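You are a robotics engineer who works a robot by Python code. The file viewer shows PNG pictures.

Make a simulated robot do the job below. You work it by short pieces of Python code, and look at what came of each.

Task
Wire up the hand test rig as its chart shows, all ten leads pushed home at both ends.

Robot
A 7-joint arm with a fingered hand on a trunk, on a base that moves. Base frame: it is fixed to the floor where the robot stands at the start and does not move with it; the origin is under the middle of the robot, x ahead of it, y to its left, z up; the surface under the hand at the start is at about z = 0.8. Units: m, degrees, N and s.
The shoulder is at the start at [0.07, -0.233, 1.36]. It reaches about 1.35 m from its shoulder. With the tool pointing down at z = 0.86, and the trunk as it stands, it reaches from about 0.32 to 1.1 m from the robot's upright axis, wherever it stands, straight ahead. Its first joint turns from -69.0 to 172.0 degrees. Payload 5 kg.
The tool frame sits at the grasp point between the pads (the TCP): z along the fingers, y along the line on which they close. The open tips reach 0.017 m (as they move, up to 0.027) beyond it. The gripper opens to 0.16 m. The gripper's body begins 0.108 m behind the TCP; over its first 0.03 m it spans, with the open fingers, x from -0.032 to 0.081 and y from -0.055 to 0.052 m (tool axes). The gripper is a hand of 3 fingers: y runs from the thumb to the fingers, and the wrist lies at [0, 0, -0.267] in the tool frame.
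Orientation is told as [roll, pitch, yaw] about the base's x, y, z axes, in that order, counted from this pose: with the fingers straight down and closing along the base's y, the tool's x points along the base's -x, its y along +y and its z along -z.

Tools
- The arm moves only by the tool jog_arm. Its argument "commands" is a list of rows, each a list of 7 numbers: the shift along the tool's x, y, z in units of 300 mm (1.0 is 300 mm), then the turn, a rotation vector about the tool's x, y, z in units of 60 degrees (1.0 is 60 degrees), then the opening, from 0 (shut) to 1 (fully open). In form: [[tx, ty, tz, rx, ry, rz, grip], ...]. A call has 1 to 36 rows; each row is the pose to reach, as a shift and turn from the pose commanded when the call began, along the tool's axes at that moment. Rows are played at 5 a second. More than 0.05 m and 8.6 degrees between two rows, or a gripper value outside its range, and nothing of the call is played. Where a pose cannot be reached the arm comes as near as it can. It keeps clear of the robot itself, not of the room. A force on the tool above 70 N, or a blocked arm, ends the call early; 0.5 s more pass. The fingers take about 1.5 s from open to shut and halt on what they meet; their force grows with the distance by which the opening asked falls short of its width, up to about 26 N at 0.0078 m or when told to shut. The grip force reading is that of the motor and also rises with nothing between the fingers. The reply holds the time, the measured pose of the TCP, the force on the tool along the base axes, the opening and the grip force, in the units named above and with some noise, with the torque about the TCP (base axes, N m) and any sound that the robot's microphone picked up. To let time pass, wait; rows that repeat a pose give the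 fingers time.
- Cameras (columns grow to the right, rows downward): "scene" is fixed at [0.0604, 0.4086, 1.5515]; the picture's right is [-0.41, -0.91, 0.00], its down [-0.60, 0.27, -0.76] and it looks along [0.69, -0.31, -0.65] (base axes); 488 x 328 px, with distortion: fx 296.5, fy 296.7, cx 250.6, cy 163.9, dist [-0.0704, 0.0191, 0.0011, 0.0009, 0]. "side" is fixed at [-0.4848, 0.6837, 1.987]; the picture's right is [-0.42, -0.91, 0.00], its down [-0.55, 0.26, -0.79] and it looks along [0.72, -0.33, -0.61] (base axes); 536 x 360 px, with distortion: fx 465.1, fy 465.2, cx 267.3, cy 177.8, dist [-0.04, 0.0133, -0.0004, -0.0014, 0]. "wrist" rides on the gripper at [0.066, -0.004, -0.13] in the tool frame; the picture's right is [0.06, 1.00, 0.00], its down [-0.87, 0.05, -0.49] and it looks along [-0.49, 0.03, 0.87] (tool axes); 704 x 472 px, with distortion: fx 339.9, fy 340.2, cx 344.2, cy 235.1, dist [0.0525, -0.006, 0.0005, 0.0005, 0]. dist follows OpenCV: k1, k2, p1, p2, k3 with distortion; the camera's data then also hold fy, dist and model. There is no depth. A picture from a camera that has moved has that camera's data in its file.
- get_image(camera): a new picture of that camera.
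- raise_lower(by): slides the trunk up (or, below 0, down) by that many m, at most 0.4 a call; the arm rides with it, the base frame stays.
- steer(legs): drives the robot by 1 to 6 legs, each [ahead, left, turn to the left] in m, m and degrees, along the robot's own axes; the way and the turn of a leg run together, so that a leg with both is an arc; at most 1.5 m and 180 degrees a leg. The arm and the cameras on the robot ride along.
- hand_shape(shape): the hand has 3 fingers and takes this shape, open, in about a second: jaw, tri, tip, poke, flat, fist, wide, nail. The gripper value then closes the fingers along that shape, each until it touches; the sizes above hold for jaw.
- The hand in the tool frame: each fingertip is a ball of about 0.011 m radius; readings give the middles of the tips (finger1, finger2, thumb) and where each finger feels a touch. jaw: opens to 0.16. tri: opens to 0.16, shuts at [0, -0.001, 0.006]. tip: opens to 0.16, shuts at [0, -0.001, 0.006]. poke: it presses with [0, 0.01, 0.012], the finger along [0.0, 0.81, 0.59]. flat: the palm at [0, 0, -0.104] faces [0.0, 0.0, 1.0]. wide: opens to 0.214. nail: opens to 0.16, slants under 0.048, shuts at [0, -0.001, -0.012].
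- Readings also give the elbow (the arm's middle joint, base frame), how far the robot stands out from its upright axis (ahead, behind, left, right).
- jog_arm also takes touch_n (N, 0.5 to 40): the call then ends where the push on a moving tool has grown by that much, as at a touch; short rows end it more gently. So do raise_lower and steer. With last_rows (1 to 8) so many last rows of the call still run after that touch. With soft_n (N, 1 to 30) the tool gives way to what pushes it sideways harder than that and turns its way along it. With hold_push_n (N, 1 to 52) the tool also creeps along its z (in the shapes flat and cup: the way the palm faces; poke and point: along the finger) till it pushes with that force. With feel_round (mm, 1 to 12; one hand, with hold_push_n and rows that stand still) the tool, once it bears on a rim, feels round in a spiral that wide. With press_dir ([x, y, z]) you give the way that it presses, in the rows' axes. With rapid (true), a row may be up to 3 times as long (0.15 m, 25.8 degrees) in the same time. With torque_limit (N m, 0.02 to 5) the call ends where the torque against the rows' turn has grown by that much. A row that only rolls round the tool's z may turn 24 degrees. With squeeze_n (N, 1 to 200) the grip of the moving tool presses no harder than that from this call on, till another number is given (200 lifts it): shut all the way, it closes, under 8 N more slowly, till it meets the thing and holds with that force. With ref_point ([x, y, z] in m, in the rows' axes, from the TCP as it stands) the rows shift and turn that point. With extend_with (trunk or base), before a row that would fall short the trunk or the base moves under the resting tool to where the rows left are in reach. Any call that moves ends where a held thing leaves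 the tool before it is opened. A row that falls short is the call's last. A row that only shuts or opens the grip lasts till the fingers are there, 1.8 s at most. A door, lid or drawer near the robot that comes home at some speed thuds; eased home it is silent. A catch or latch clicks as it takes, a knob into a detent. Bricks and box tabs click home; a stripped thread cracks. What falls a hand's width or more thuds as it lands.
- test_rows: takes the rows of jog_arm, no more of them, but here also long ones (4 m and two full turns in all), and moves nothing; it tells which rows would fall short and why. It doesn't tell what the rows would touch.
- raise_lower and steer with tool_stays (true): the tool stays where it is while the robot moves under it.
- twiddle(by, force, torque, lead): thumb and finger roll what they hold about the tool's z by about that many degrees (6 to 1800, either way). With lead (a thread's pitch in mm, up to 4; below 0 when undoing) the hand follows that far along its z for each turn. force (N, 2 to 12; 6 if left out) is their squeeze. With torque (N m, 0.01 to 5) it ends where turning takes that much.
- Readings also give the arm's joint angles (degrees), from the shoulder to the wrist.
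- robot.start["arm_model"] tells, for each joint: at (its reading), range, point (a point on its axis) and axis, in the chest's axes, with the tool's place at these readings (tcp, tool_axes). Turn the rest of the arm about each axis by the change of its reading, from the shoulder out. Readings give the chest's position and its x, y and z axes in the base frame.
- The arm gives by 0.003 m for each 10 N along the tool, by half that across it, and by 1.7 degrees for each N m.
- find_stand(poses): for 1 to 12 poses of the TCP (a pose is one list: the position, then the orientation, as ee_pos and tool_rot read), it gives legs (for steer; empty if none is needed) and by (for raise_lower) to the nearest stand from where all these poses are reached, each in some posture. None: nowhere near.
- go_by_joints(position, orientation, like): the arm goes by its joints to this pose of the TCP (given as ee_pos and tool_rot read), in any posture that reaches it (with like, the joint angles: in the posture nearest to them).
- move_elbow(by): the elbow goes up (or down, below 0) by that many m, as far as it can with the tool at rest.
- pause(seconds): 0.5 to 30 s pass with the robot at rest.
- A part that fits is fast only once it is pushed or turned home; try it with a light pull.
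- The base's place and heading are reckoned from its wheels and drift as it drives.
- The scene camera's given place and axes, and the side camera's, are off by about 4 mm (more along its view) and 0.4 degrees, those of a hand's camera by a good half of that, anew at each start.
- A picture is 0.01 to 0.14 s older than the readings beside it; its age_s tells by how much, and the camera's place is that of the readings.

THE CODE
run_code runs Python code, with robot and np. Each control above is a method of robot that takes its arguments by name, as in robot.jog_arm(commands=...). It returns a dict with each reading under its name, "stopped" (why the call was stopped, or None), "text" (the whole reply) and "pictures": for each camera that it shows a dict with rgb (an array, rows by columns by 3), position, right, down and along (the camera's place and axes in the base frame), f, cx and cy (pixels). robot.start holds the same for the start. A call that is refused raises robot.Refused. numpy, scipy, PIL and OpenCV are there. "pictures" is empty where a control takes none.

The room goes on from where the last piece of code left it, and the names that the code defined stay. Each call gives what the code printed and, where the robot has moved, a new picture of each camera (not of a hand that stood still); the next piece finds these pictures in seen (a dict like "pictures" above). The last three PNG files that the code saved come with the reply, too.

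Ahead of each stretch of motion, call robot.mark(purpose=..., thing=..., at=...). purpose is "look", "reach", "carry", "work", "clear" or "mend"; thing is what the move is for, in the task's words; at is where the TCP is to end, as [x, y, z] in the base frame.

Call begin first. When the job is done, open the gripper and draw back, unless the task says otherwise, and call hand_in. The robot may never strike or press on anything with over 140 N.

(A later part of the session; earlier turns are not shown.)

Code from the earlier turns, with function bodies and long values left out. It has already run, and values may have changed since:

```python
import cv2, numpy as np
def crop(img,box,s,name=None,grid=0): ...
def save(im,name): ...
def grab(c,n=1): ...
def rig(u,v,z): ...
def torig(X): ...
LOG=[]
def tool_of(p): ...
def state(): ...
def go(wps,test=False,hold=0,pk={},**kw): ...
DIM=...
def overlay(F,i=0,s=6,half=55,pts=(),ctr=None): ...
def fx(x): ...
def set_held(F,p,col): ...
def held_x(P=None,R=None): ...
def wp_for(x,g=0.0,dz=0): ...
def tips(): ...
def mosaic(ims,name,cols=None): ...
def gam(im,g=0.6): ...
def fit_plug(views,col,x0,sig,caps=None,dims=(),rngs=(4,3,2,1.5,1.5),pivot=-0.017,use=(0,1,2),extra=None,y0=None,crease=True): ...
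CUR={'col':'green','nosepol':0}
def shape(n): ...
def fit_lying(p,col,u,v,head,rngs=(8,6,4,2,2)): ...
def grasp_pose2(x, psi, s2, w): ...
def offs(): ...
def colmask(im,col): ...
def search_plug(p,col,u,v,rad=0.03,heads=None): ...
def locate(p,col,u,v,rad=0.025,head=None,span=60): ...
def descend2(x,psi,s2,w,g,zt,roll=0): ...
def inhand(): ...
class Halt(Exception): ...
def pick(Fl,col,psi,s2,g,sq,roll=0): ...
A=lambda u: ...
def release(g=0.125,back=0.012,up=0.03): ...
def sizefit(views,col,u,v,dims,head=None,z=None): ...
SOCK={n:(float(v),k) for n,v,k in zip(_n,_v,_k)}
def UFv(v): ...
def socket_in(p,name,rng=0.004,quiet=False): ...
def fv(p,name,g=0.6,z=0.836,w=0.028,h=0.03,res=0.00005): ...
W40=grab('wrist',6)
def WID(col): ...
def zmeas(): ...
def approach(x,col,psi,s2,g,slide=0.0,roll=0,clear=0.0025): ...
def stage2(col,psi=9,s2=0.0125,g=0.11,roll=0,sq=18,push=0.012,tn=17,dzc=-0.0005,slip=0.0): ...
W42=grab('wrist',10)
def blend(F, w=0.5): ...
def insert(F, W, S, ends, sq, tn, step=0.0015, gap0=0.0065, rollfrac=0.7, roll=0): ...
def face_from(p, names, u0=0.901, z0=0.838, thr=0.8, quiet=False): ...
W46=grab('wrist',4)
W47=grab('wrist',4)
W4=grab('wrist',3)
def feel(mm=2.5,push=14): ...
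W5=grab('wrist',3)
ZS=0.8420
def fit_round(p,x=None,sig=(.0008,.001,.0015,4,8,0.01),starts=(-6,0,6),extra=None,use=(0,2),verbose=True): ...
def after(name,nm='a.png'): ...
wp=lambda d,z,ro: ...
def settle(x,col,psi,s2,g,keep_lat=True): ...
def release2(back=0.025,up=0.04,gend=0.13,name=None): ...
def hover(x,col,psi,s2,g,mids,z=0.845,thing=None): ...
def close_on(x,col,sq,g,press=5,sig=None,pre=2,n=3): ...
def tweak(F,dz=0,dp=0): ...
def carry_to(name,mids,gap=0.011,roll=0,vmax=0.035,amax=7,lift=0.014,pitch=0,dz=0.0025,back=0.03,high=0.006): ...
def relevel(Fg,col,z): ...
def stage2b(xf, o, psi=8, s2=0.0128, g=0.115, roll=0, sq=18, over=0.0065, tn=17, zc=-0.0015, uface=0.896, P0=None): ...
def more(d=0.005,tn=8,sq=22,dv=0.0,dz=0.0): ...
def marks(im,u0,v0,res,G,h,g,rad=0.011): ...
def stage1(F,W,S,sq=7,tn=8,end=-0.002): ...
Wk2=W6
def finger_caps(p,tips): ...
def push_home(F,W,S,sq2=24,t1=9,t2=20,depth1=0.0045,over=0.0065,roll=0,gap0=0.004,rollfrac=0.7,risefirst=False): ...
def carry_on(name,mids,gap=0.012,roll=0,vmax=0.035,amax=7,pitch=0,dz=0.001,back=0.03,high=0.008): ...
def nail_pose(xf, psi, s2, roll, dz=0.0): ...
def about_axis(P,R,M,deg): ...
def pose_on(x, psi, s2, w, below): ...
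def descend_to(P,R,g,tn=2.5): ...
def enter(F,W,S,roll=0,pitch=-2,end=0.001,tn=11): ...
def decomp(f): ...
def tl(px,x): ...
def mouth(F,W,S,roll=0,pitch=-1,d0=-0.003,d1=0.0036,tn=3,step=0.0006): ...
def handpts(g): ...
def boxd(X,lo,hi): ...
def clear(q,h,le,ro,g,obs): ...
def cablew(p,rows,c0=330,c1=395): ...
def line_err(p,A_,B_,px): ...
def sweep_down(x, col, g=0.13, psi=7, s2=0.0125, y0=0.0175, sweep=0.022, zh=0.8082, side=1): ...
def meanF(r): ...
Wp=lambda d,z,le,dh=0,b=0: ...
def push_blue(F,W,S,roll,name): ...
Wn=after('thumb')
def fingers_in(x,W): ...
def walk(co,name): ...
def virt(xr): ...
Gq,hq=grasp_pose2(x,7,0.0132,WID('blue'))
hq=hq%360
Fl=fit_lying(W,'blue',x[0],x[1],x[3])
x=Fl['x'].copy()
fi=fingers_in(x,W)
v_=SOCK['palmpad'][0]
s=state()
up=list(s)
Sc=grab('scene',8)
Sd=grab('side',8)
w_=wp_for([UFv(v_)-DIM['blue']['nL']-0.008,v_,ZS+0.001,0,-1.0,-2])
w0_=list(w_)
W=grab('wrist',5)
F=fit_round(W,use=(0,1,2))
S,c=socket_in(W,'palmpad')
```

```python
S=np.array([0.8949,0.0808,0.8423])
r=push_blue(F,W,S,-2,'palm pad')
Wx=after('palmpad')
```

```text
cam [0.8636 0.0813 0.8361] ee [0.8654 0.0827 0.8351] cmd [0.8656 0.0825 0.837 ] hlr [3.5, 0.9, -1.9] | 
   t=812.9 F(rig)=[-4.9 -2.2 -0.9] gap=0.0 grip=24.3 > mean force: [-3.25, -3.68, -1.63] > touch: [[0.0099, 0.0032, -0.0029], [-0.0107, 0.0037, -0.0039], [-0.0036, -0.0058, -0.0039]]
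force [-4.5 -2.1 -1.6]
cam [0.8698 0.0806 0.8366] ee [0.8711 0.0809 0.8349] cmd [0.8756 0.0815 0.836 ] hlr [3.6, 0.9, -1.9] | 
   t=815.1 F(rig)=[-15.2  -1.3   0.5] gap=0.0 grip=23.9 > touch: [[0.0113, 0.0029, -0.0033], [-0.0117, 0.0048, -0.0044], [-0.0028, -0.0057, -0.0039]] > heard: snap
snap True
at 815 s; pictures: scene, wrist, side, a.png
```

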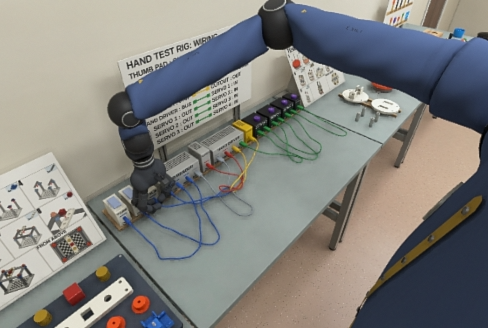

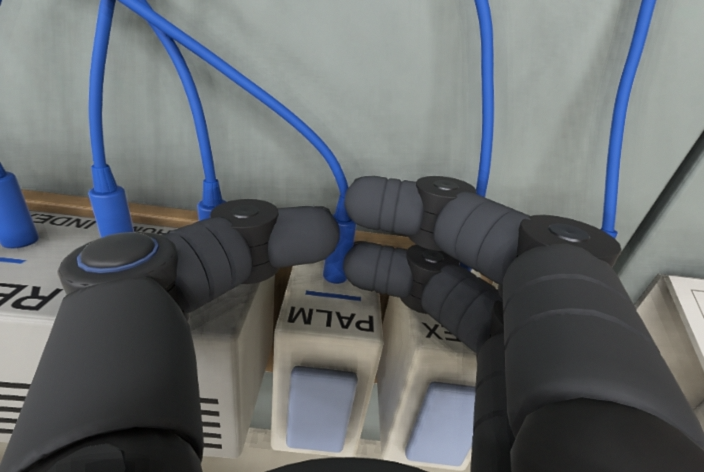

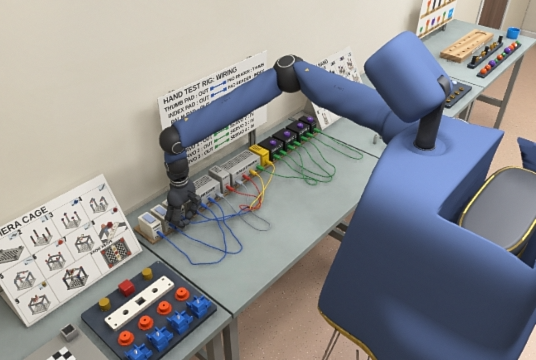

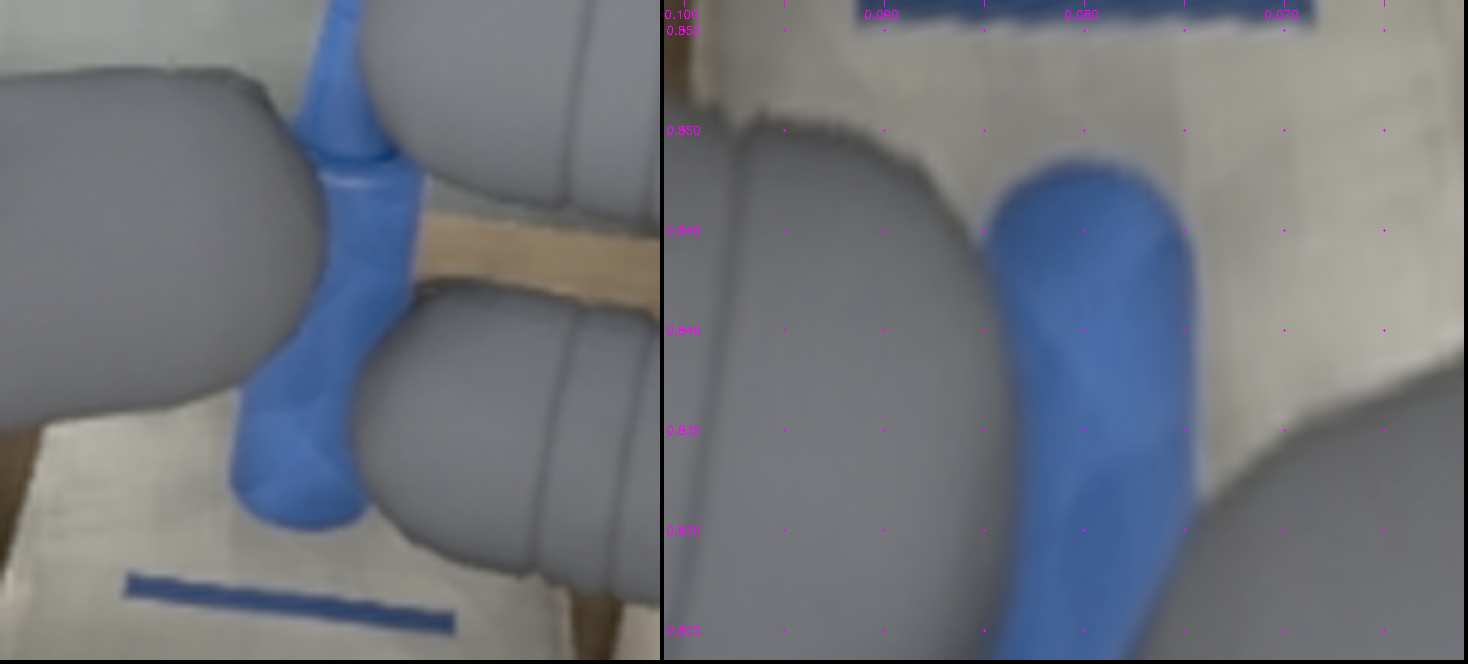

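```python
r=release2(name='blue lead plug in the palm pad',gend=0.13)
W1=grab('wrist',3)
robot.mark(purpose='clear',thing='hand test rig',at=[float(a) for a in rig(0.76,-0.30,0.97)])
r=go([[0.815,0.06,0.92,3,0,0,0.35],[0.785,-0.08,0.965,0,0,0,0.8],[0.76,-0.30,0.97,0,0,0,1.0]],pk=dict(vmax=0.035,amax=7,ease=(1,3)))
W2=grab('wrist',6); Sc=grab('scene',12); Sd=grab('side',12)
save(gam(crop(W2['rgb'],(0,150,704,400),2),0.75),'a.png')
save(crop(Sc['rgb'],(90,30,350,270),5),'b.png')
save(gam(W1['rgb'],0.8),'c.png')
```

```text
cam [0.8464 0.0805 0.8736] ee [0.846  0.0806 0.874 ] cmd [0.8461 0.0815 0.876 ] hlr [3.6, 1.1, -2.0] | 
   t=817.0 F(rig)=[-0.  -0.1 -0.7] gap=0.0204 grip=0.0 
cam [ 0.759  -0.3007  0.9672] ee [ 0.7598 -0.3003  0.968 ] cmd [ 0.76 -0.3   0.97] hlr [0.1, -0.3, 0.0] | 
   t=820.4 F(rig)=[ 0.   0.3 -0.3] gap=0.1563 grip=0.1
at 820 s; pictures: scene, wrist, side, a.png, b.png, c.png
```

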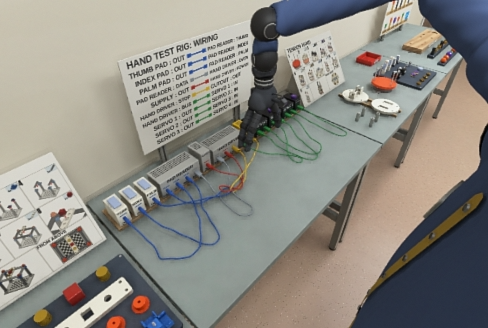

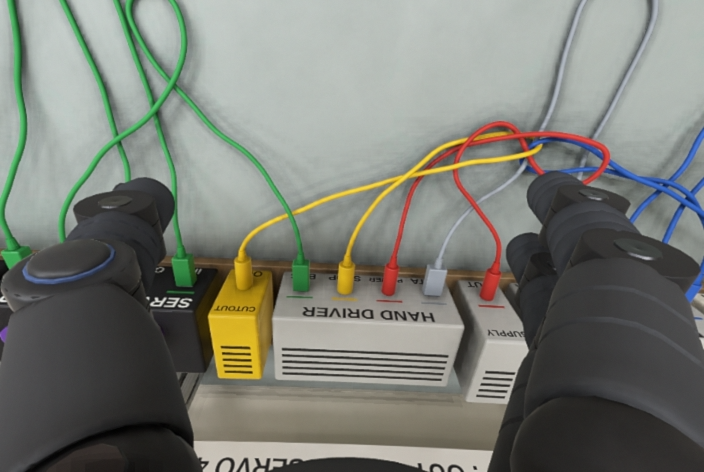

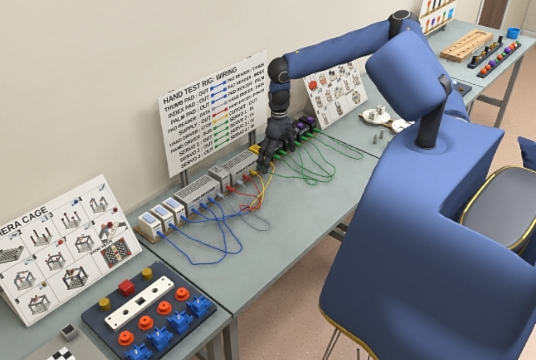

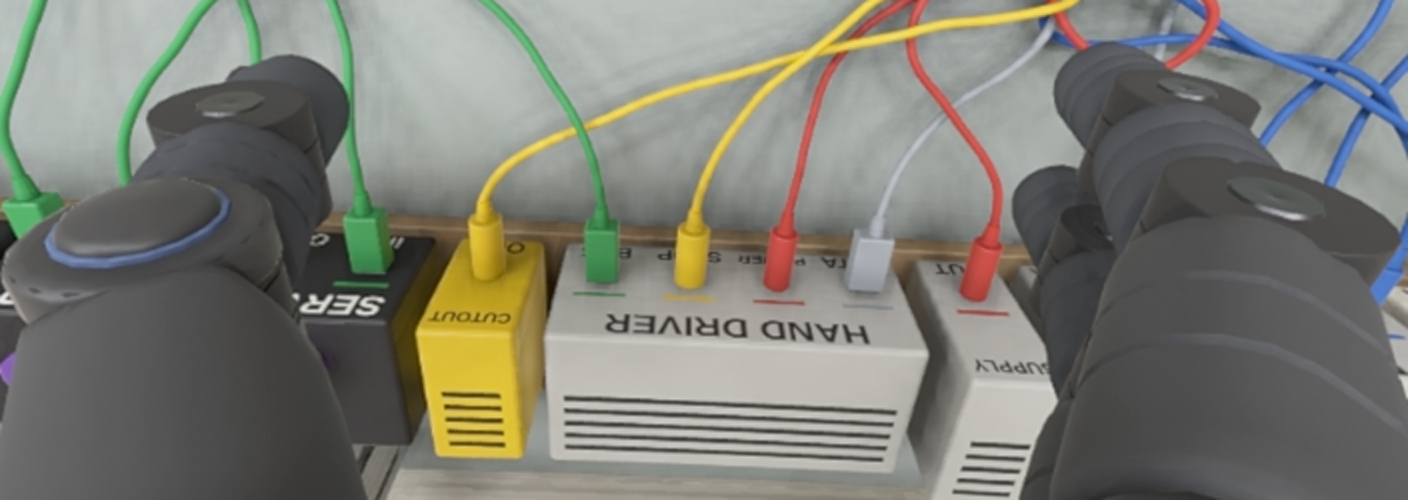

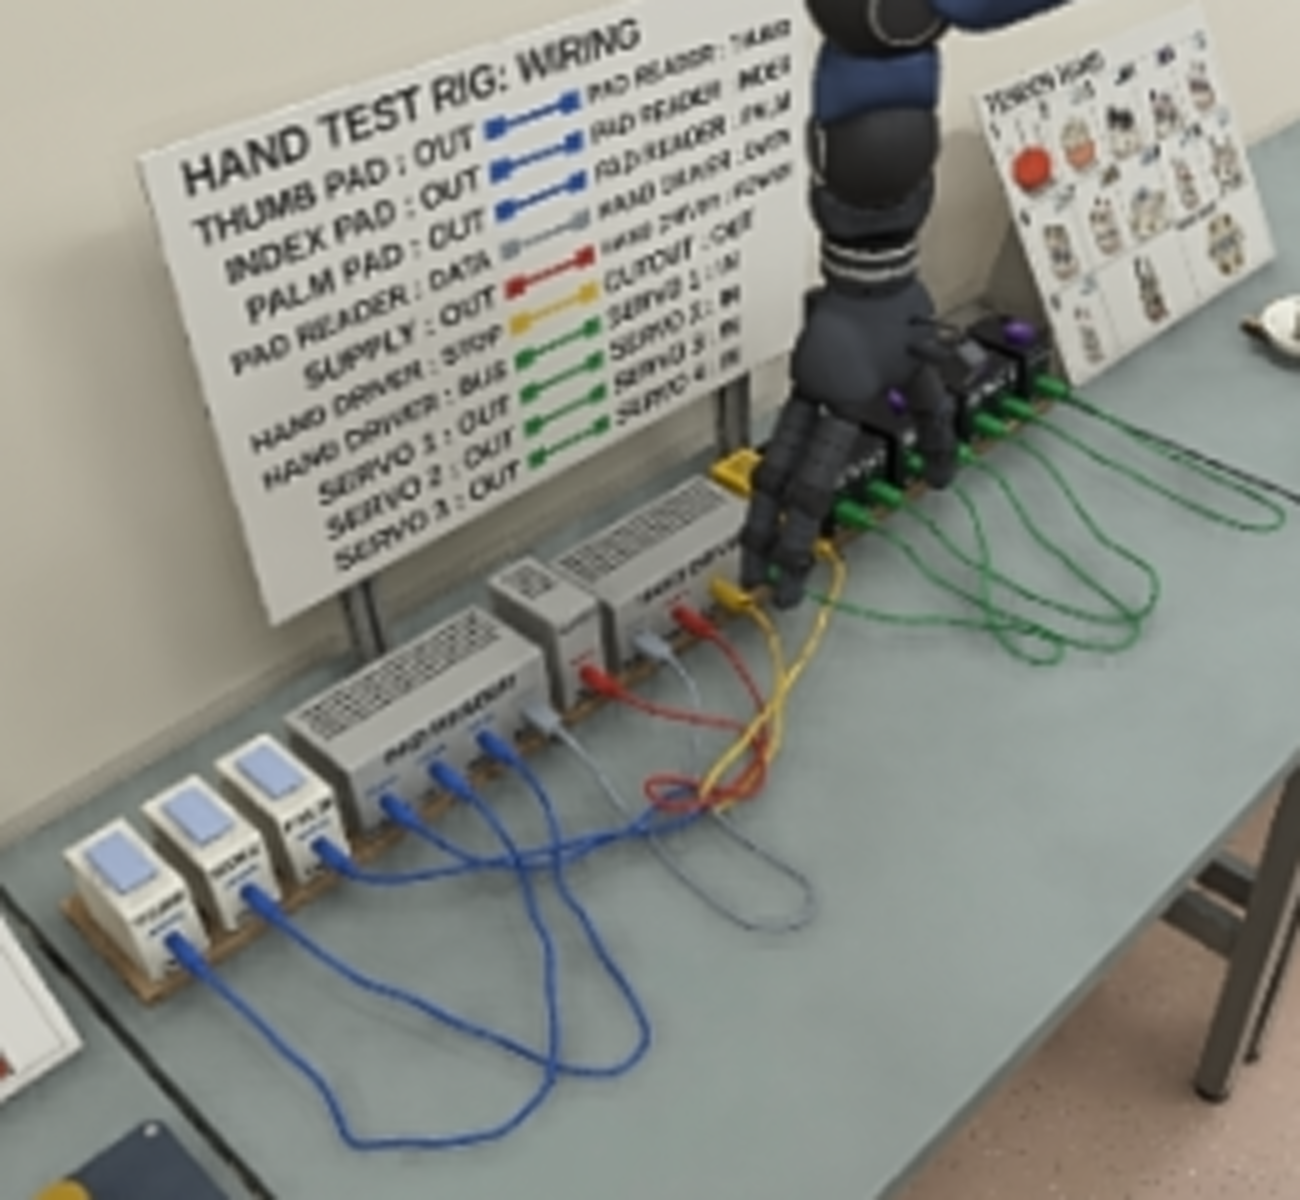

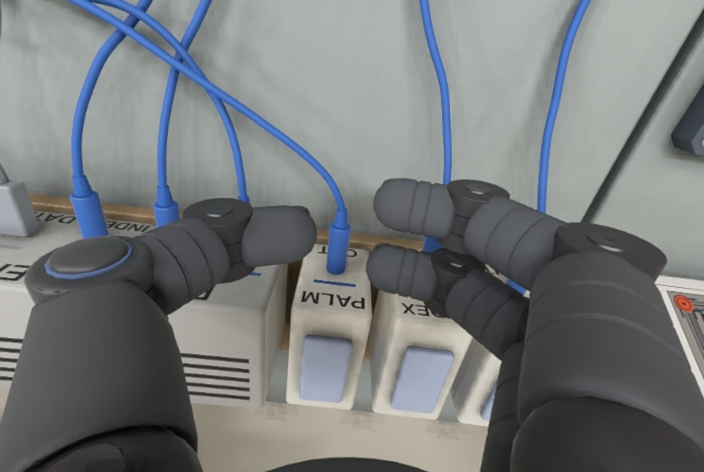

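```python
print({k:{a:(round(float(b),4) if not isinstance(b,str) else b) for a,b in v.items()} for k,v in DIM.items()})
for Wk,items in ((W2,[('cutout','yellow'),('bus','green'),('stop','yellow'),('power','red'),('dataD','grey'),('supply','red'),('S2in','green')]),(W1,[('palmpad','blue')])):
    for nm,col in items:
        CUR['col']=col; v_=SOCK[nm][0]
        try:
            Fk=fit_plug([Wk],col,np.array([UFv(v_),v_,0.842,0,0,0]),[.004,.003,.0003,1,1,0.01],caps=[finger_caps(Wk,tips())] if Wk is W2 else None,rngs=(5,4,3,2,2),use=(0,2))
            print(nm,'face',round(UFv(v_),4),fx(Fk['x']),'gap mm %.1f'%((UFv(v_)-Fk['x'][0])*1e3),'score %.2f'%Fk['score'],Fk['n'])
        except Exception as e: print(nm,'ERR',e)
save(gam(crop(W2['rgb'],(150,230,520,330),4),0.8),'a.png')
```

```text
{'green': {'k': 'box', 'L': 0.0287, 'W': 0.014, 'H': 0.0115, 'nL': 0.0108, 'nW': 0.011, 'nH': 0.0083, 'rL': 0.0101, 'r0': 0.0039, 'r1': 0.0026, 'cb': 0.0009, 'b': 0.0007}, 'grey': {'k': 'box', 'L': 0.0286, 'W': 0.0162, 'H': 0.0096, 'nL': 0.0077, 'nW': 0.0116, 'nH': 0.0045, 'rL': 0.0098, 'r0': 0.0035, 'r1': 0.0022, 'cb': -0.0002, 'b': 0.0007}, 'blue': {'k': 'cyl', 'L': 0.0286, 'W': 0.0112, 'nL': 0.0138, 'nW': 0.0031, 'rL': 0.0103, 'r0': 0.004, 'r1': 0.0025}, 'red': {'k': 'cyl', 'L': 0.0286, 'W': 0.0121, 'nL': 0.0082, 'nW': 0.0046, 'rL': 0.0103, 'r0': 0.0038, 'r1': 0.0025}, 'yellow': {'k': 'cyl', 'L': 0.0289, 'W': 0.0144, 'nL': 0.029, 'nW': 0.0058, 'rL': 0.0104, 'r0': 0.004, 'r1': 0.0026}}
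cutout face 0.8958 [0.8955, -0.3848, 0.842, 0.0, -0.1, 0.0] gap mm 0.3 score 0.64 61
bus face 0.8957 [0.8954, -0.3328, 0.8419, 0.6, -0.3, -0.0] gap mm 0.3 score 0.94 69
stop face 0.8957 [0.895, -0.2914, 0.842, -0.1, -0.0, 0.0] gap mm 0.6 score 0.89 61
power face 0.8956 [0.8945, -0.2504, 0.8419, -0.4, -0.2, -0.0] gap mm 1.1 score 0.90 59
dataD face 0.8955 [0.8923, -0.2095, 0.8421, -0.2, 0.4, -0.0] gap mm 3.2 score 0.79 71
supply face 0.8954 [0.8942, -0.1572, 0.8419, 0.7, -0.0, 0.0] gap mm 1.2 score 0.87 62
S2in face 0.8959 [0.8954, -0.4375, 0.8421, -0.3, 0.4, 0.0] gap mm 0.5 score 0.85 74
palmpad face 0.895 [0.8955, 0.0805, 0.8419, 1.4, -0.2, 0.0] gap mm -0.5 score 0.87 92
at 820 s; pictures: a.png
```

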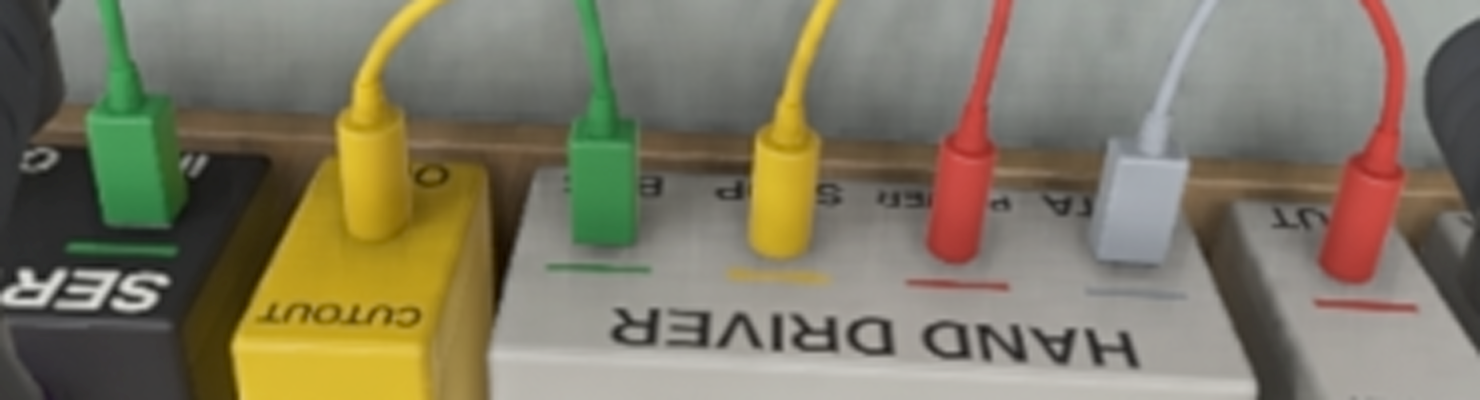

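```python
W3=grab('wrist',16)
ims=[fv(W3,nm,w=0.036,h=0.045,z=0.84) for nm in ('power','dataD','supply')]
mosaic(ims,'a.png',3)
CUR['col']='grey'; v_=SOCK['dataD'][0]
for du in (0,-0.0015,-0.003):
    Fk=fit_plug([W3],'grey',np.array([UFv(v_)+du,v_-0.002,0.842,0,0,0]),[.004,.003,.0003,1,1,0.01],rngs=(2,1.5,1.5,1,1),use=(0,2))
    print(du,fx(Fk['x']),'gap mm %.1f'%((UFv(v_)-Fk['x'][0])*1e3),'score %.2f'%Fk['score'],Fk['n'])
im_=W3['rgb'].astype(float); c_=im_[250:310,410:465]; c_=np.clip((c_-c_.min())/(c_.max()-c_.min())*255,0,255).astype(np.uint8)
mosaic([crop(c_,(0,0,55,60),12),overlay(Fk,0,s=12,half=30)],'b.png',2)
```

```text
0 [0.8923, -0.2095, 0.8422, -0.3, 0.7, -0.0] gap mm 3.2 score 0.80 71
-0.0015 [0.8923, -0.2095, 0.8422, -0.3, 0.7, -0.0] gap mm 3.2 score 0.80 71
-0.003 [0.8923, -0.2095, 0.8422, -0.3, 0.7, -0.0] gap mm 3.2 score 0.80 71
at 820 s; pictures: b.png
```

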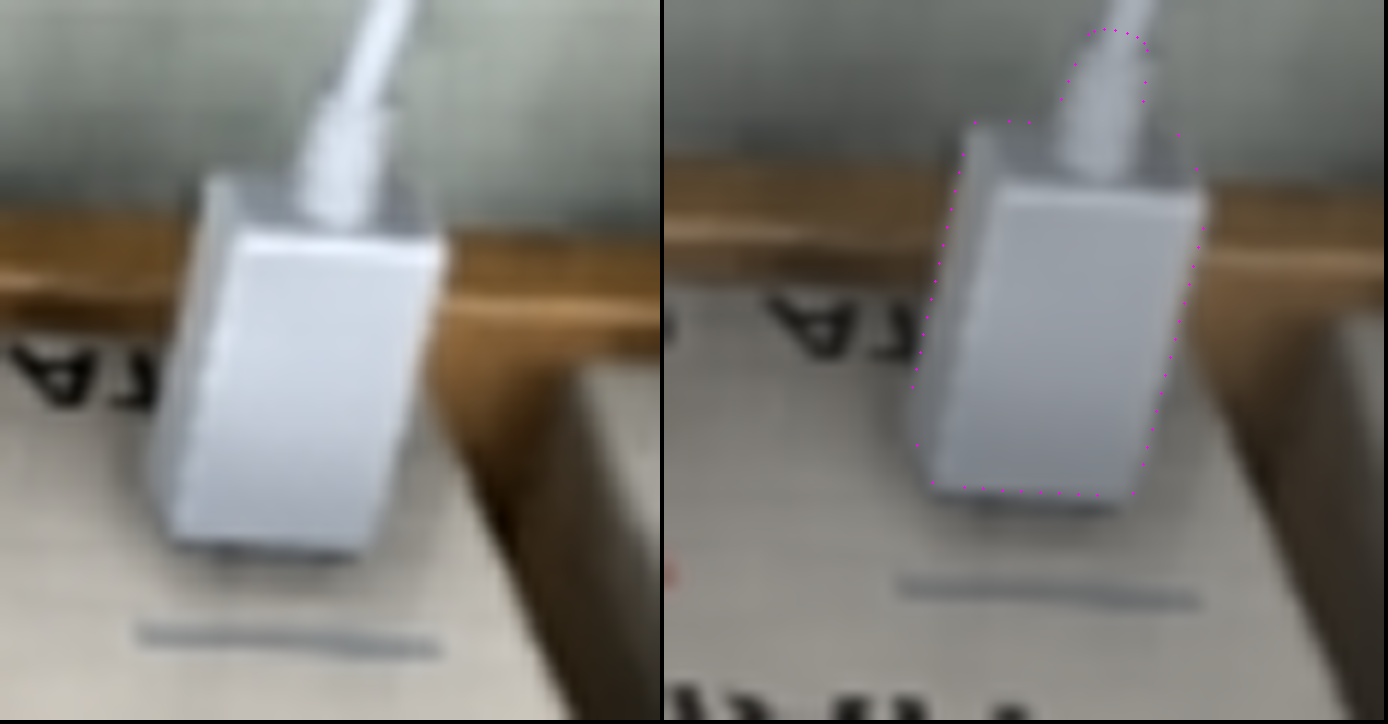

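```python
def ispic(v): return isinstance(v,dict) and 'rgb' in v and 'position' in v
pics={}
for n_,v_ in list(globals().items()):
    if ispic(v_): pics[n_]=v_
    elif isinstance(v_,dict):
        for k_,w_ in v_.items():
            if ispic(w_): pics['%s[%s]'%(n_,k_)]=w_
    elif isinstance(v_,(list,tuple)) and len(v_)<50:
        for k_,w_ in enumerate(v_):
            if ispic(w_): pics['%s[%s]'%(n_,k_)]=w_
for n_,p_ in pics.items(): print(n_,p_['rgb'].shape,np.round(torig(np.array(p_['position'])),3))
print(len(LOG), str(LOG[0])[:300])
for i_,e_ in enumerate(LOG):
    if 'heard' in str(e_): print(i_, str(e_)[:60].replace('\n',' '), [a for a in str(e_).replace('\\n','\n').split('\n') if 'heard' in a or 'ee_pos' in a or 'time_s' in a][:3])
```

```text
Traceback (most recent call last):
  File "code277", line 6, in <module>
    for k_,w_ in v_.items():
                 ~~~~~~~~^^
RuntimeError: dictionary changed size during iteration
at 820 s; pictures: none, as the robot has not moved
```

```python
def listpics():
    out={}
    for n_,v_ in list(globals().items()):
        if n_=='pics': continue
        if ispic(v_): out[n_]=v_
        elif isinstance(v_,dict):
            for k_,w_ in list(v_.items()):
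                if ispic(w_): out['%s[%s]'%(n_,k_)]=w_
                elif isinstance(w_,dict):
                    for k2,w2 in list(w_.items()):
                        if ispic(w2): out['%s[%s][%s]'%(n_,k_,k2)]=w2
        elif isinstance(v_,(list,tuple)) and len(v_)<50:
            for k_,w_ in enumerate(v_):
                if ispic(w_): out['%s[%s]'%(n_,k_)]=w_
    return out
pics=listpics()
for n_,p_ in pics.items(): print(n_,p_['rgb'].shape[:2],np.round(torig(np.array(p_['position'])),3))
print(len(LOG), str(LOG[0])[:300])
```

```text
seen[scene] (328, 488) [0.219 0.35  1.552]
seen[wrist] (472, 704) [ 0.694 -0.305  1.098]
seen[side] (360, 536) [-0.171  0.821  1.987]
p (472, 704) [ 0.791 -0.56   0.964]
S0[scene] (328, 488) [0.219 0.35  1.552]
S0[side] (360, 536) [-0.171  0.821  1.987]
S0[wrist] (472, 704) [ 0.412 -0.486  1.217]
W1 (472, 704) [0.778 0.077 1.002]
W0 (472, 704) [ 0.412 -0.486  1.217]
W2 (472, 704) [ 0.694 -0.305  1.098]
sc (328, 488) [0.219 0.35  1.552]
sd (360, 536) [-0.171  0.821  1.987]
T2 (472, 704) [ 0.059 -0.03  -0.13 ]
T0 (472, 704) [ 0.059 -0.03  -0.13 ]
W3 (472, 704) [ 0.694 -0.305  1.098]
VIEWS[0] (472, 704) [ 0.661 -0.704  0.979]
VIEWS[1] (472, 704) [ 0.679 -0.73   0.983]
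VIEWS[2] (472, 704) [ 0.683 -0.731  0.949]
VIEWS[3] (472, 704) [ 0.795 -0.742  0.982]
VIEWS[4] (472, 704) [ 0.758 -0.803  0.943]
VIEWS[5] (472, 704) [ 0.751 -0.748  0.967]
VIEWS[6] (472, 704) [ 0.754 -0.758  0.974]
VIEWS[7] (472, 704) [ 0.755 -0.759  0.93 ]
VIEWS[8] (472, 704) [ 0.754 -0.758  0.952]
W4 (472, 704) [ 0.797 -0.116  0.965]
W5 (472, 704) [ 0.81  -0.116  0.965]
W6 (472, 704) [ 0.788 -0.641  1.007]
T4 (472, 704) [ 0.059 -0.03  -0.13 ]
W7 (472, 704) [ 0.758 -0.803  0.943]
W8 (472, 704) [ 0.751 -0.748  0.967]
W9 (472, 704) [ 0.754 -0.76   0.949]
W10 (472, 704) [ 0.754 -0.758  0.965]
W11 (472, 704) [ 0.754 -0.758  0.974]
W12 (472, 704) [ 0.755 -0.759  0.93 ]
W13 (472, 704) [ 0.754 -0.759  0.928]
W14 (472, 704) [ 0.754 -0.758  0.952]
W15 (472, 704) [ 0.793 -0.738  0.962]
W16 (472, 704) [ 0.805 -0.743  0.962]
W17 (472, 704) [ 0.805 -0.743  0.961]
W (472, 704) [0.78  0.076 0.963]
W18 (472, 704) [ 0.823 -0.74   0.972]
W19 (472, 704) [ 0.824 -0.744  0.971]
W20 (472, 704) [ 0.83  -0.742  0.976]
W21 (472, 704) [ 0.835 -0.748  0.975]
W22 (472, 704) [ 0.802 -0.745  0.957]
W23 (472, 704) [ 0.805 -0.745  0.955]
W24 (472, 704) [ 0.813 -0.746  0.954]
W25 (472, 704) [ 0.796 -0.739  0.976]
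W26 (472, 704) [ 0.747 -0.677  0.974]
W27 (472, 704) [ 0.747 -0.677  0.974]
W28 (472, 704) [ 0.765 -0.692  0.949]
W29 (472, 704) [ 0.799 -0.691  0.98 ]
W30 (472, 704) [ 0.812 -0.686  0.982]
W31 (472, 704) [ 0.808 -0.687  0.981]
W32 (472, 704) [ 0.808 -0.687  0.981]
W33 (472, 704) [ 0.774 -0.685  0.97 ]
Fg[W] (472, 704) [ 0.547 -0.049  0.927]
W34 (472, 704) [ 0.795 -0.69   0.98 ]
W35 (472, 704) [ 0.807 -0.686  0.982]
W36 (472, 704) [ 0.813 -0.686  0.984]
W37 (472, 704) [ 0.804 -0.69   0.973]
W38 (472, 704) [ 0.812 -0.691  0.973]
W39 (472, 704) [ 0.799 -0.688  1.004]
W40 (472, 704) [ 0.718 -0.276  0.968]
W41 (472, 704) [ 0.711 -0.246  0.931]
W42 (472, 704) [ 0.79  -0.22   0.962]
W43 (472, 704) [ 0.778 -0.217  0.945]
W44 (472, 704) [ 0.78  -0.228  0.943]
W45 (472, 704) [ 0.787 -0.226  0.946]
W46 (472, 704) [ 0.786 -0.229  0.943]
W47 (472, 704) [ 0.785 -0.229  0.936]
Sc (328, 488) [0.219 0.35  1.552]
Sd (360, 536) [-0.171  0.821  1.987]
Wa (472, 704) [ 0.661 -0.263  0.986]
Wk (472, 704) [0.778 0.077 1.002]
Wk2 (472, 704) [ 0.78  -0.334  0.992]
Wx (472, 704) [0.802 0.077 0.966]
Wn (472, 704) [0.804 0.004 0.96 ]
v_[seen[scene]] (328, 488) [0.219 0.35  1.552]
v_[seen[wrist]] (472, 704) [ 0.694 -0.305  1.098]
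v_[seen[side]] (360, 536) [-0.171  0.821  1.987]
v_[p] (472, 704) [ 0.791 -0.56   0.964]
v_[S0[scene]] (328, 488) [0.219 0.35  1.552]
v_[S0[side]] (360, 536) [-0.171  0.821  1.987]
v_[S0[wrist]] (472, 704) [ 0.412 -0.486  1.217]
v_[W1] (472, 704) [0.778 0.077 1.002]
v_[W0] (472, 704) [ 0.412 -0.486  1.217]
v_[W2] (472, 704) [ 0.694 -0.305  1.098]
v_[sc] (328, 488) [0.219 0.35  1.552]
v_[sd] (360, 536) [-0.171  0.821  1.987]
v_[T2] (472, 704) [ 0.059 -0.03  -0.13 ]
v_[T0] (472, 704) [ 0.059 -0.03  -0.13 ]
v_[W3] (472, 704) [ 0.694 -0.305  1.098]
v_[VIEWS[0]] (472, 704) [ 0.661 -0.704  0.979]
v_[VIEWS[1]] (472, 704) [ 0.679 -0.73   0.983]
v_[VIEWS[2]] (472, 704) [ 0.683 -0.731  0.949]
v_[VIEWS[3]] (472, 704) [ 0.795 -0.742  0.982]
v_[VIEWS[4]] (472, 704) [ 0.758 -0.803  0.943]
v_[VIEWS[5]] (472, 704) [ 0.751 -0.748  0.967]
v_[VIEWS[6]] (472, 704) [ 0.754 -0.758  0.974]
v_[VIEWS[7]] (472, 704) [ 0.755 -0.759  0.93 ]
v_[VIEWS[8]] (472, 704) [ 0.754 -0.758  0.952]
v_[W4] (472, 704) [ 0.797 -0.116  0.965]
v_[W5] (472, 704) [ 0.81  -0.116  0.965]
v_[W6] (472, 704) [ 0.788 -0.641  1.007]
v_[T4] (472, 704) [ 0.059 -0.03  -0.13 ]
v_[W7] (472, 704) [ 0.758 -0.803  0.943]
v_[W8] (472, 704) [ 0.751 -0.748  0.967]
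v_[W9] (472, 704) [ 0.754 -0.76   0.949]
v_[W10] (472, 704) [ 0.754 -0.758  0.965]
v_[W11] (472, 704) [ 0.754 -0.758  0.974]
v_[W12] (472, 704) [ 0.755 -0.759  0.93 ]
v_[W13] (472, 704) [ 0.754 -0.759  0.928]
v_[W14] (472, 704) [ 0.754 -0.758  0.952]
v_[W15] (472, 704) [ 0.793 -0.738  0.962]
v_[W16] (472, 704) [ 0.805 -0.743  0.962]
v_[W17] (472, 704) [ 0.805 -0.743  0.961]
v_[W] (472, 704) [0.78  0.076 0.963]
v_[W18] (472, 704) [ 0.823 -0.74   0.972]
v_[W19] (472, 704) [ 0.824 -0.744  0.971]
v_[W20] (472, 704) [ 0.83  -0.742  0.976]
v_[W21] (472, 704) [ 0.835 -0.748  0.975]
v_[W22] (472, 704) [ 0.802 -0.745  0.957]
v_[W23] (472, 704) [ 0.805 -0.745  0.955]
v_[W24] (472, 704) [ 0.813 -0.746  0.954]
v_[W25] (472, 704) [ 0.796 -0.739  0.976]
v_[W26] (472, 704) [ 0.747 -0.677  0.974]
v_[W27] (472, 704) [ 0.747 -0.677  0.974]
v_[W28] (472, 704) [ 0.765 -0.692  0.949]
v_[W29] (472, 704) [ 0.799 -0.691  0.98 ]
v_[W30] (472, 704) [ 0.812 -0.686  0.982]
v_[W31] (472, 704) [ 0.808 -0.687  0.981]
v_[W32] (472, 704) [ 0.808 -0.687  0.981]
v_[W33] (472, 704) [ 0.774 -0.685  0.97 ]
v_[Fg[W]] (472, 704) [ 0.547 -0.049  0.927]
v_[W34] (472, 704) [ 0.795 -0.69   0.98 ]
v_[W35] (472, 704) [ 0.807 -0.686  0.982]
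v_[W36] (472, 704) [ 0.813 -0.686  0.984]
v_[W37] (472, 704) [ 0.804 -0.69   0.973]
v_[W38] (472, 704) [ 0.812 -0.691  0.973]
v_[W39] (472, 704) [ 0.799 -0.688  1.004]
v_[W40] (472, 704) [ 0.718 -0.276  0.968]
v_[W41] (472, 704) [ 0.711 -0.246  0.931]
v_[W42] (472, 704) [ 0.79  -0.22   0.962]
v_[W43] (472, 704) [ 0.778 -0.217  0.945]
v_[W44] (472, 704) [ 0.78  -0.228  0.943]
v_[W45] (472, 704) [ 0.787 -0.226  0.946]
v_[W46] (472, 704) [ 0.786 -0.229  0.943]
v_[W47] (472, 704) [ 0.785 -0.229  0.936]
v_[Sc] (328, 488) [0.219 0.35  1.552]
v_[Sd] (360, 536) [-0.171  0.821  1.987]
v_[Wa] (472, 704) [ 0.661 -0.263  0.986]
v_[Wk] (472, 704) [0.778 0.077 1.002]
v_[Wk2] (472, 704) [ 0.78  -0.334  0.992]
v_[Wx] (472, 704) [0.802 0.077 0.966]
v_[Wn] (472, 704) [0.804 0.004 0.96 ]
v_[pics[seen[scene]]] (328, 488) [0.219 0.35  1.552]
w_ (328, 488) [0.219 0.35  1.552]
264 ([1.0777, -0.3238, 0.8309], [-2.0, 0.7, 33.1], array([ 1.0761995 , -0.32405353,  0.83112351]), array([[-0.83734867, -0.54664831,  0.00477751],
       [-0.54644591,  0.83672497, -0.03589125],
       [ 0.01562242, -0.03266414, -0.99934428]]), array([ 1.07734123, -0.32499007,  0.83081119]), array([[-0.
at 820 s; pictures: none, as the robot has not moved
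```

```python
del pics
def proj1(p,X):
    d_=X-np.array(p['position']); xc=np.array([d_@np.array(p['right']),d_@np.array(p['down']),d_@np.array(p['along'])])
    return np.array([p['cx']+p['f']*xc[0]/xc[2],p['cy']+p['f']*xc[1]/xc[2]])
ims=[]
for nm_,pk_,so_ in (('Wk2',Wk2,'dataD'),('Wn',Wn,'dataR'),('W1',W1,'dataR'),('W42',W42,'dataR'),('W40',W40,'dataR'),('W5',W5,'dataR'),('W47',W47,'dataD'),('W46',W46,'dataD')):
    v_=SOCK[so_][0]; q_=proj1(pk_,rig(UFv(v_)-0.012,v_,0.842)); print(nm_,so_,q_.round())
    x0_=int(np.clip(q_[0]-55,0,594)); y0_=int(np.clip(q_[1]-55,0,362))
    ims.append(gam(crop(pk_['rgb'],(x0_,y0_,x0_+110,y0_+110),3),0.8))
mosaic(ims,'a.png',4)
```

```text
Wk2 dataD [447. 241.]
Wn dataR [159. 207.]
W1 dataR [ 12. 210.]
W42 dataR [561. 309.]
W40 dataR [-21. 356.]
W5 dataR [344. 243.]
W47 dataD [340. 256.]
W46 dataD [334. 268.]
at 820 s; pictures: a.png
```

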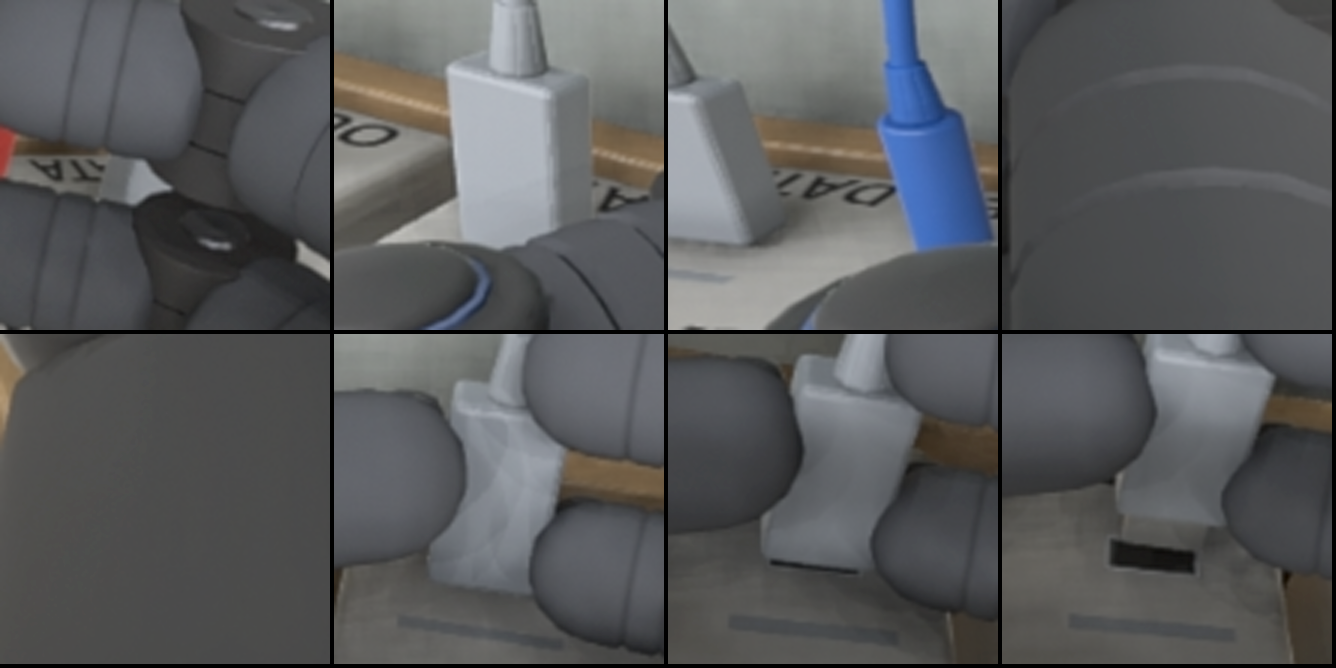

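```python
print(len(LOG[0]), [type(a).__name__ for a in LOG[0]])
for i_,e_ in enumerate(LOG):
    q_=torig(np.array(e_[0]))
    if abs(q_[1]+0.207)<0.03 and q_[0]>0.83: print(i_,q_.round(4),e_[1],[a for a in e_[6:]] if len(e_)>6 else '')
print('W47 tool',torig(tool_of(W47)[0]),'W46',torig(tool_of(W46)[0]))
ims=[fv(W3,'power',w=0.036,h=0.036,z=0.845),fv(W3,'dataD',w=0.036,h=0.036,z=0.845),fv(W47,'dataD',w=0.036,h=0.036,z=0.845),fv(W1,'dataR',w=0.036,h=0.036,z=0.845)]
mosaic(ims,'a.png',2)
```

```text
6 ['list', 'list', 'ndarray', 'ndarray', 'ndarray', 'ndarray']
33 [ 0.8576 -0.2085  0.8335] [0.7, -0.7, 29.3] 
34 [ 0.8427 -0.207   0.815 ] [-0.1, -0.4, 29.3] 
35 [ 0.8471 -0.2005  0.7989] [0.1, -0.3, 42.4] 
36 [ 0.8451 -0.2004  0.7985] [0.1, -0.4, 42.4] 
37 [ 0.8645 -0.2058  0.8241] [1.8, -8.6, 32.3] 
38 [ 0.8709 -0.2048  0.8271] [2.2, -9.1, 32.3] 
39 [ 0.8713 -0.2053  0.8266] [3.7, -9.5, 31.3] 
40 [ 0.8792 -0.2058  0.826 ] [2.5, -14.0, 31.7] 
41 [ 0.8794 -0.2059  0.8261] [2.6, -14.1, 31.9] 
42 [ 0.8593 -0.2045  0.8646] [2.6, -14.1, 31.9] 
W47 tool [ 0.87815043 -0.20625068  0.82578523] W46 [ 0.87000177 -0.20493406  0.82556174]
at 820 s; pictures: a.png
```

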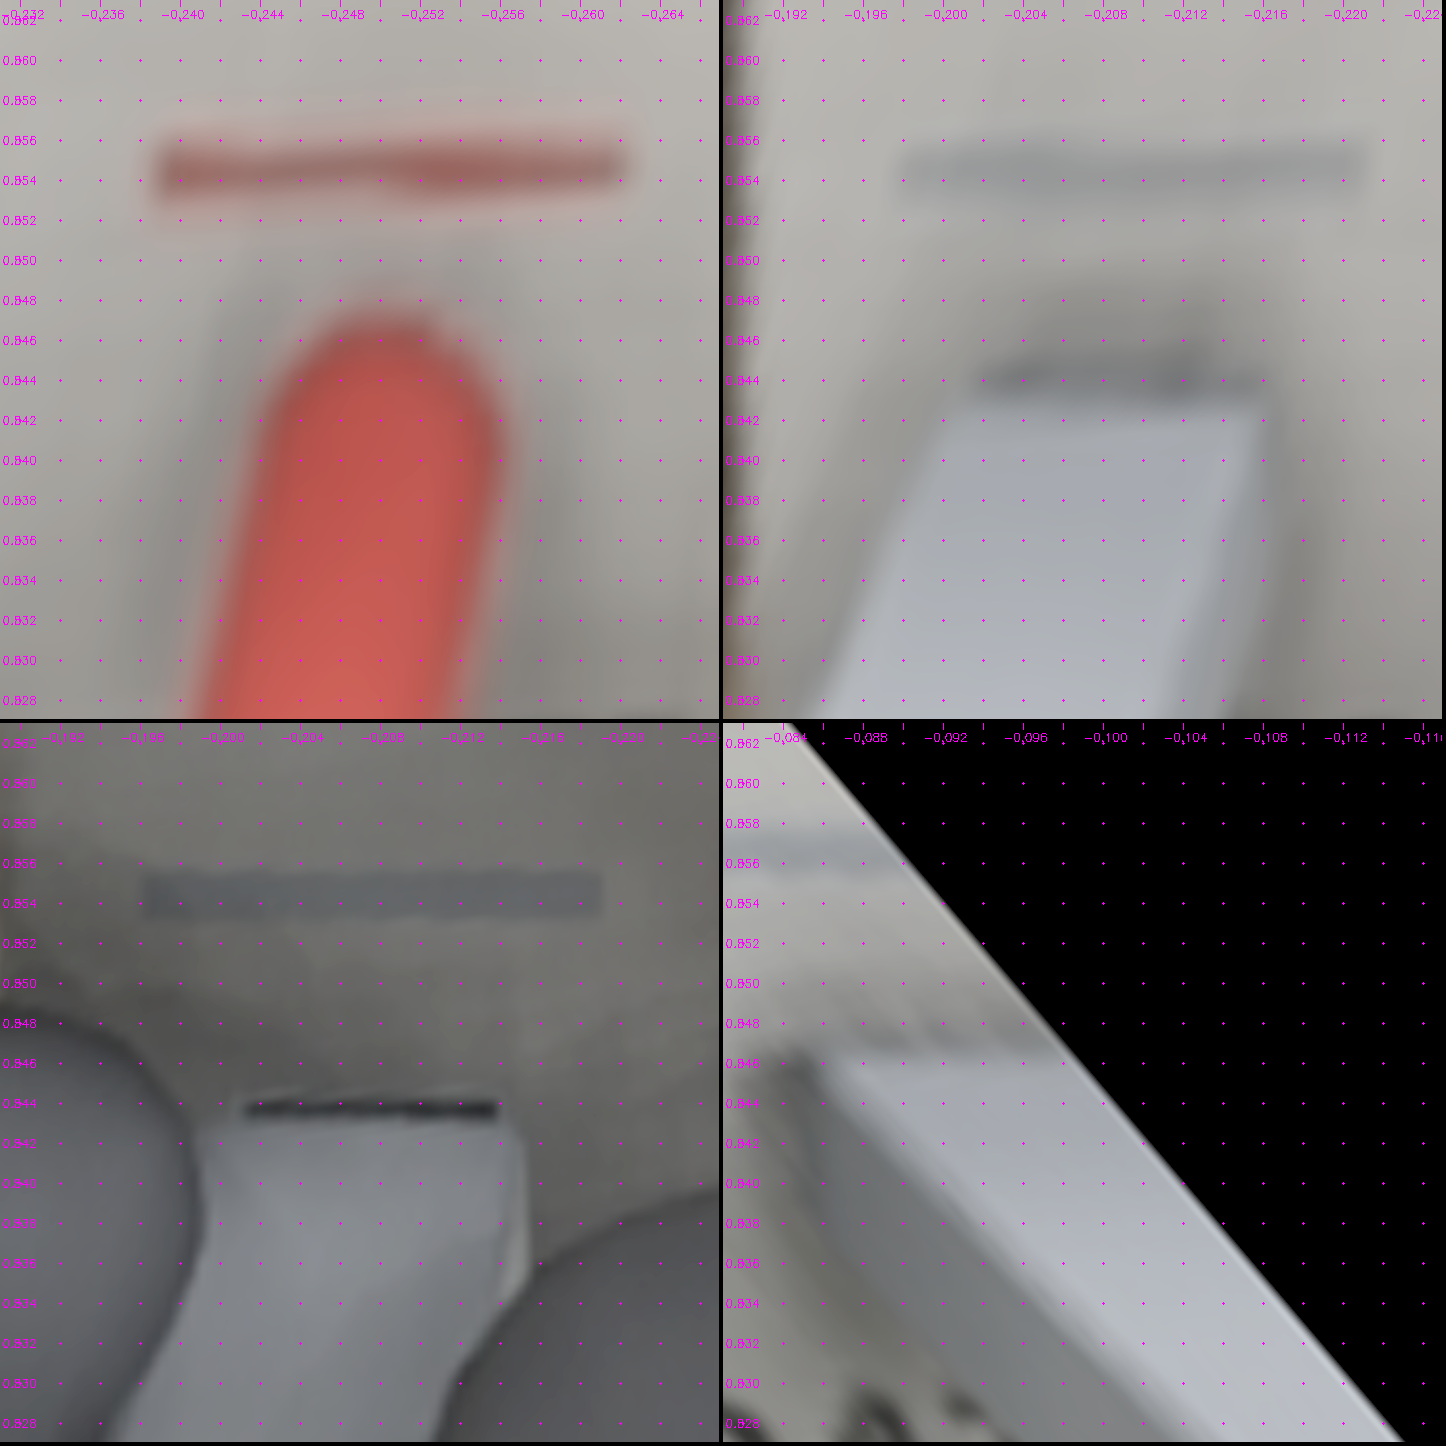

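```python
CUR['col']='grey'
for nm_,pk_,so_ in (('Wn',Wn,'dataR'),('W5',W5,'dataR'),('W4',W4,'dataR'),('W47',W47,'dataD')):
    v_=SOCK[so_][0]
    tp_=[[0.0155,0.0135,-0.0114],[-0.0143,0.015,-0.0108],[0.0002,-0.017,-0.0128]]
    try:
        Fk=fit_plug([pk_],'grey',np.array([UFv(v_)-0.002,v_,0.842,0,0,0]),[.004,.003,.0003,2,2,1],caps=[finger_caps(pk_,tp_)],rngs=(5,4,3,2,2),use=(0,2))
        print(nm_,so_,fx(Fk['x']),'gap mm %.1f'%((UFv(v_)-Fk['x'][0])*1e3),'score %.2f'%Fk['score'],Fk['n'], 'cam',torig(np.array(pk_['position'])).round(3))
    except Exception as e: print(nm_,'ERR',e)
for i_,e_ in enumerate(LOG):
    q_=torig(np.array(e_[0]))
    if abs(q_[1]+0.099)<0.015 and q_[0]>0.83: print(i_,q_.round(4),e_[1])
mosaic([fv(W4,'dataR',w=0.036,h=0.036,z=0.845),fv(W5,'dataR',w=0.036,h=0.036,z=0.845),fv(W46,'dataD',w=0.036,h=0.036,z=0.845),fv(W47,'dataD',w=0.036,h=0.036,z=0.845)],'a.png',2)
import os; print(sorted(os.listdir('.'))[:80])
```

```text
Wn dataR [0.8955, -0.1002, 0.8429, 0.7, 2.9, -0.3] gap mm -0.2 score 0.28 131 cam [0.804 0.004 0.96 ]
W5 dataR [0.8961, -0.0996, 0.8414, 3.0, -1.5, 0.2] gap mm -0.7 score 0.58 75 cam [ 0.81  -0.116  0.965]
W4 dataR [0.8914, -0.0993, 0.8419, 2.6, -0.2, -0.3] gap mm 4.0 score 0.27 90 cam [ 0.797 -0.116  0.965]
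W47 dataD [0.8911, -0.2085, 0.8429, 0.1, 3.8, -0.0] gap mm 4.4 score 0.42 94 cam [ 0.785 -0.229  0.936]
48 [ 0.8564 -0.1004  0.8302] [0.6, 0.1, 32.9]
49 [ 0.8635 -0.1004  0.8292] [0.9, -0.4, 32.0]
50 [ 0.8635 -0.1001  0.8352] [0.9, -0.4, 31.9]
51 [ 0.866  -0.1     0.8352] [0.8, -0.3, 31.9]
52 [ 0.8746 -0.1002  0.8352] [0.8, -0.5, 32.0]
53 [ 0.8763 -0.0998  0.8351] [0.9, -0.5, 31.8]
54 [ 0.8531 -0.1013  0.8757] [0.9, -0.6, 31.8]
['.link', '.mark', '.new', '.shown', 'a.png', 'b.png', 'c.png', 'c2.png', 'f.png', 'lib.py', 'lib10.py', 'lib11.py', 'lib12.py', 'lib13.py', 'lib14.py', 'lib15.py', 'lib16.py', 'lib17.py', 'lib18.py', 'lib19.py', 'lib2.py', 'lib20.py', 'lib3.py', 'lib4.py', 'lib5.py', 'lib6.py', 'lib7.py', 'lib8.py', 'lib9.py', 'now.json', 'o.png', 'pics', 'printed.txt', 's.png', 's2.png', 'scene.png', 'side.png', 't.png', 't2.png', 'w.png', 'wrist.png']
at 820 s; pictures: a.png
```

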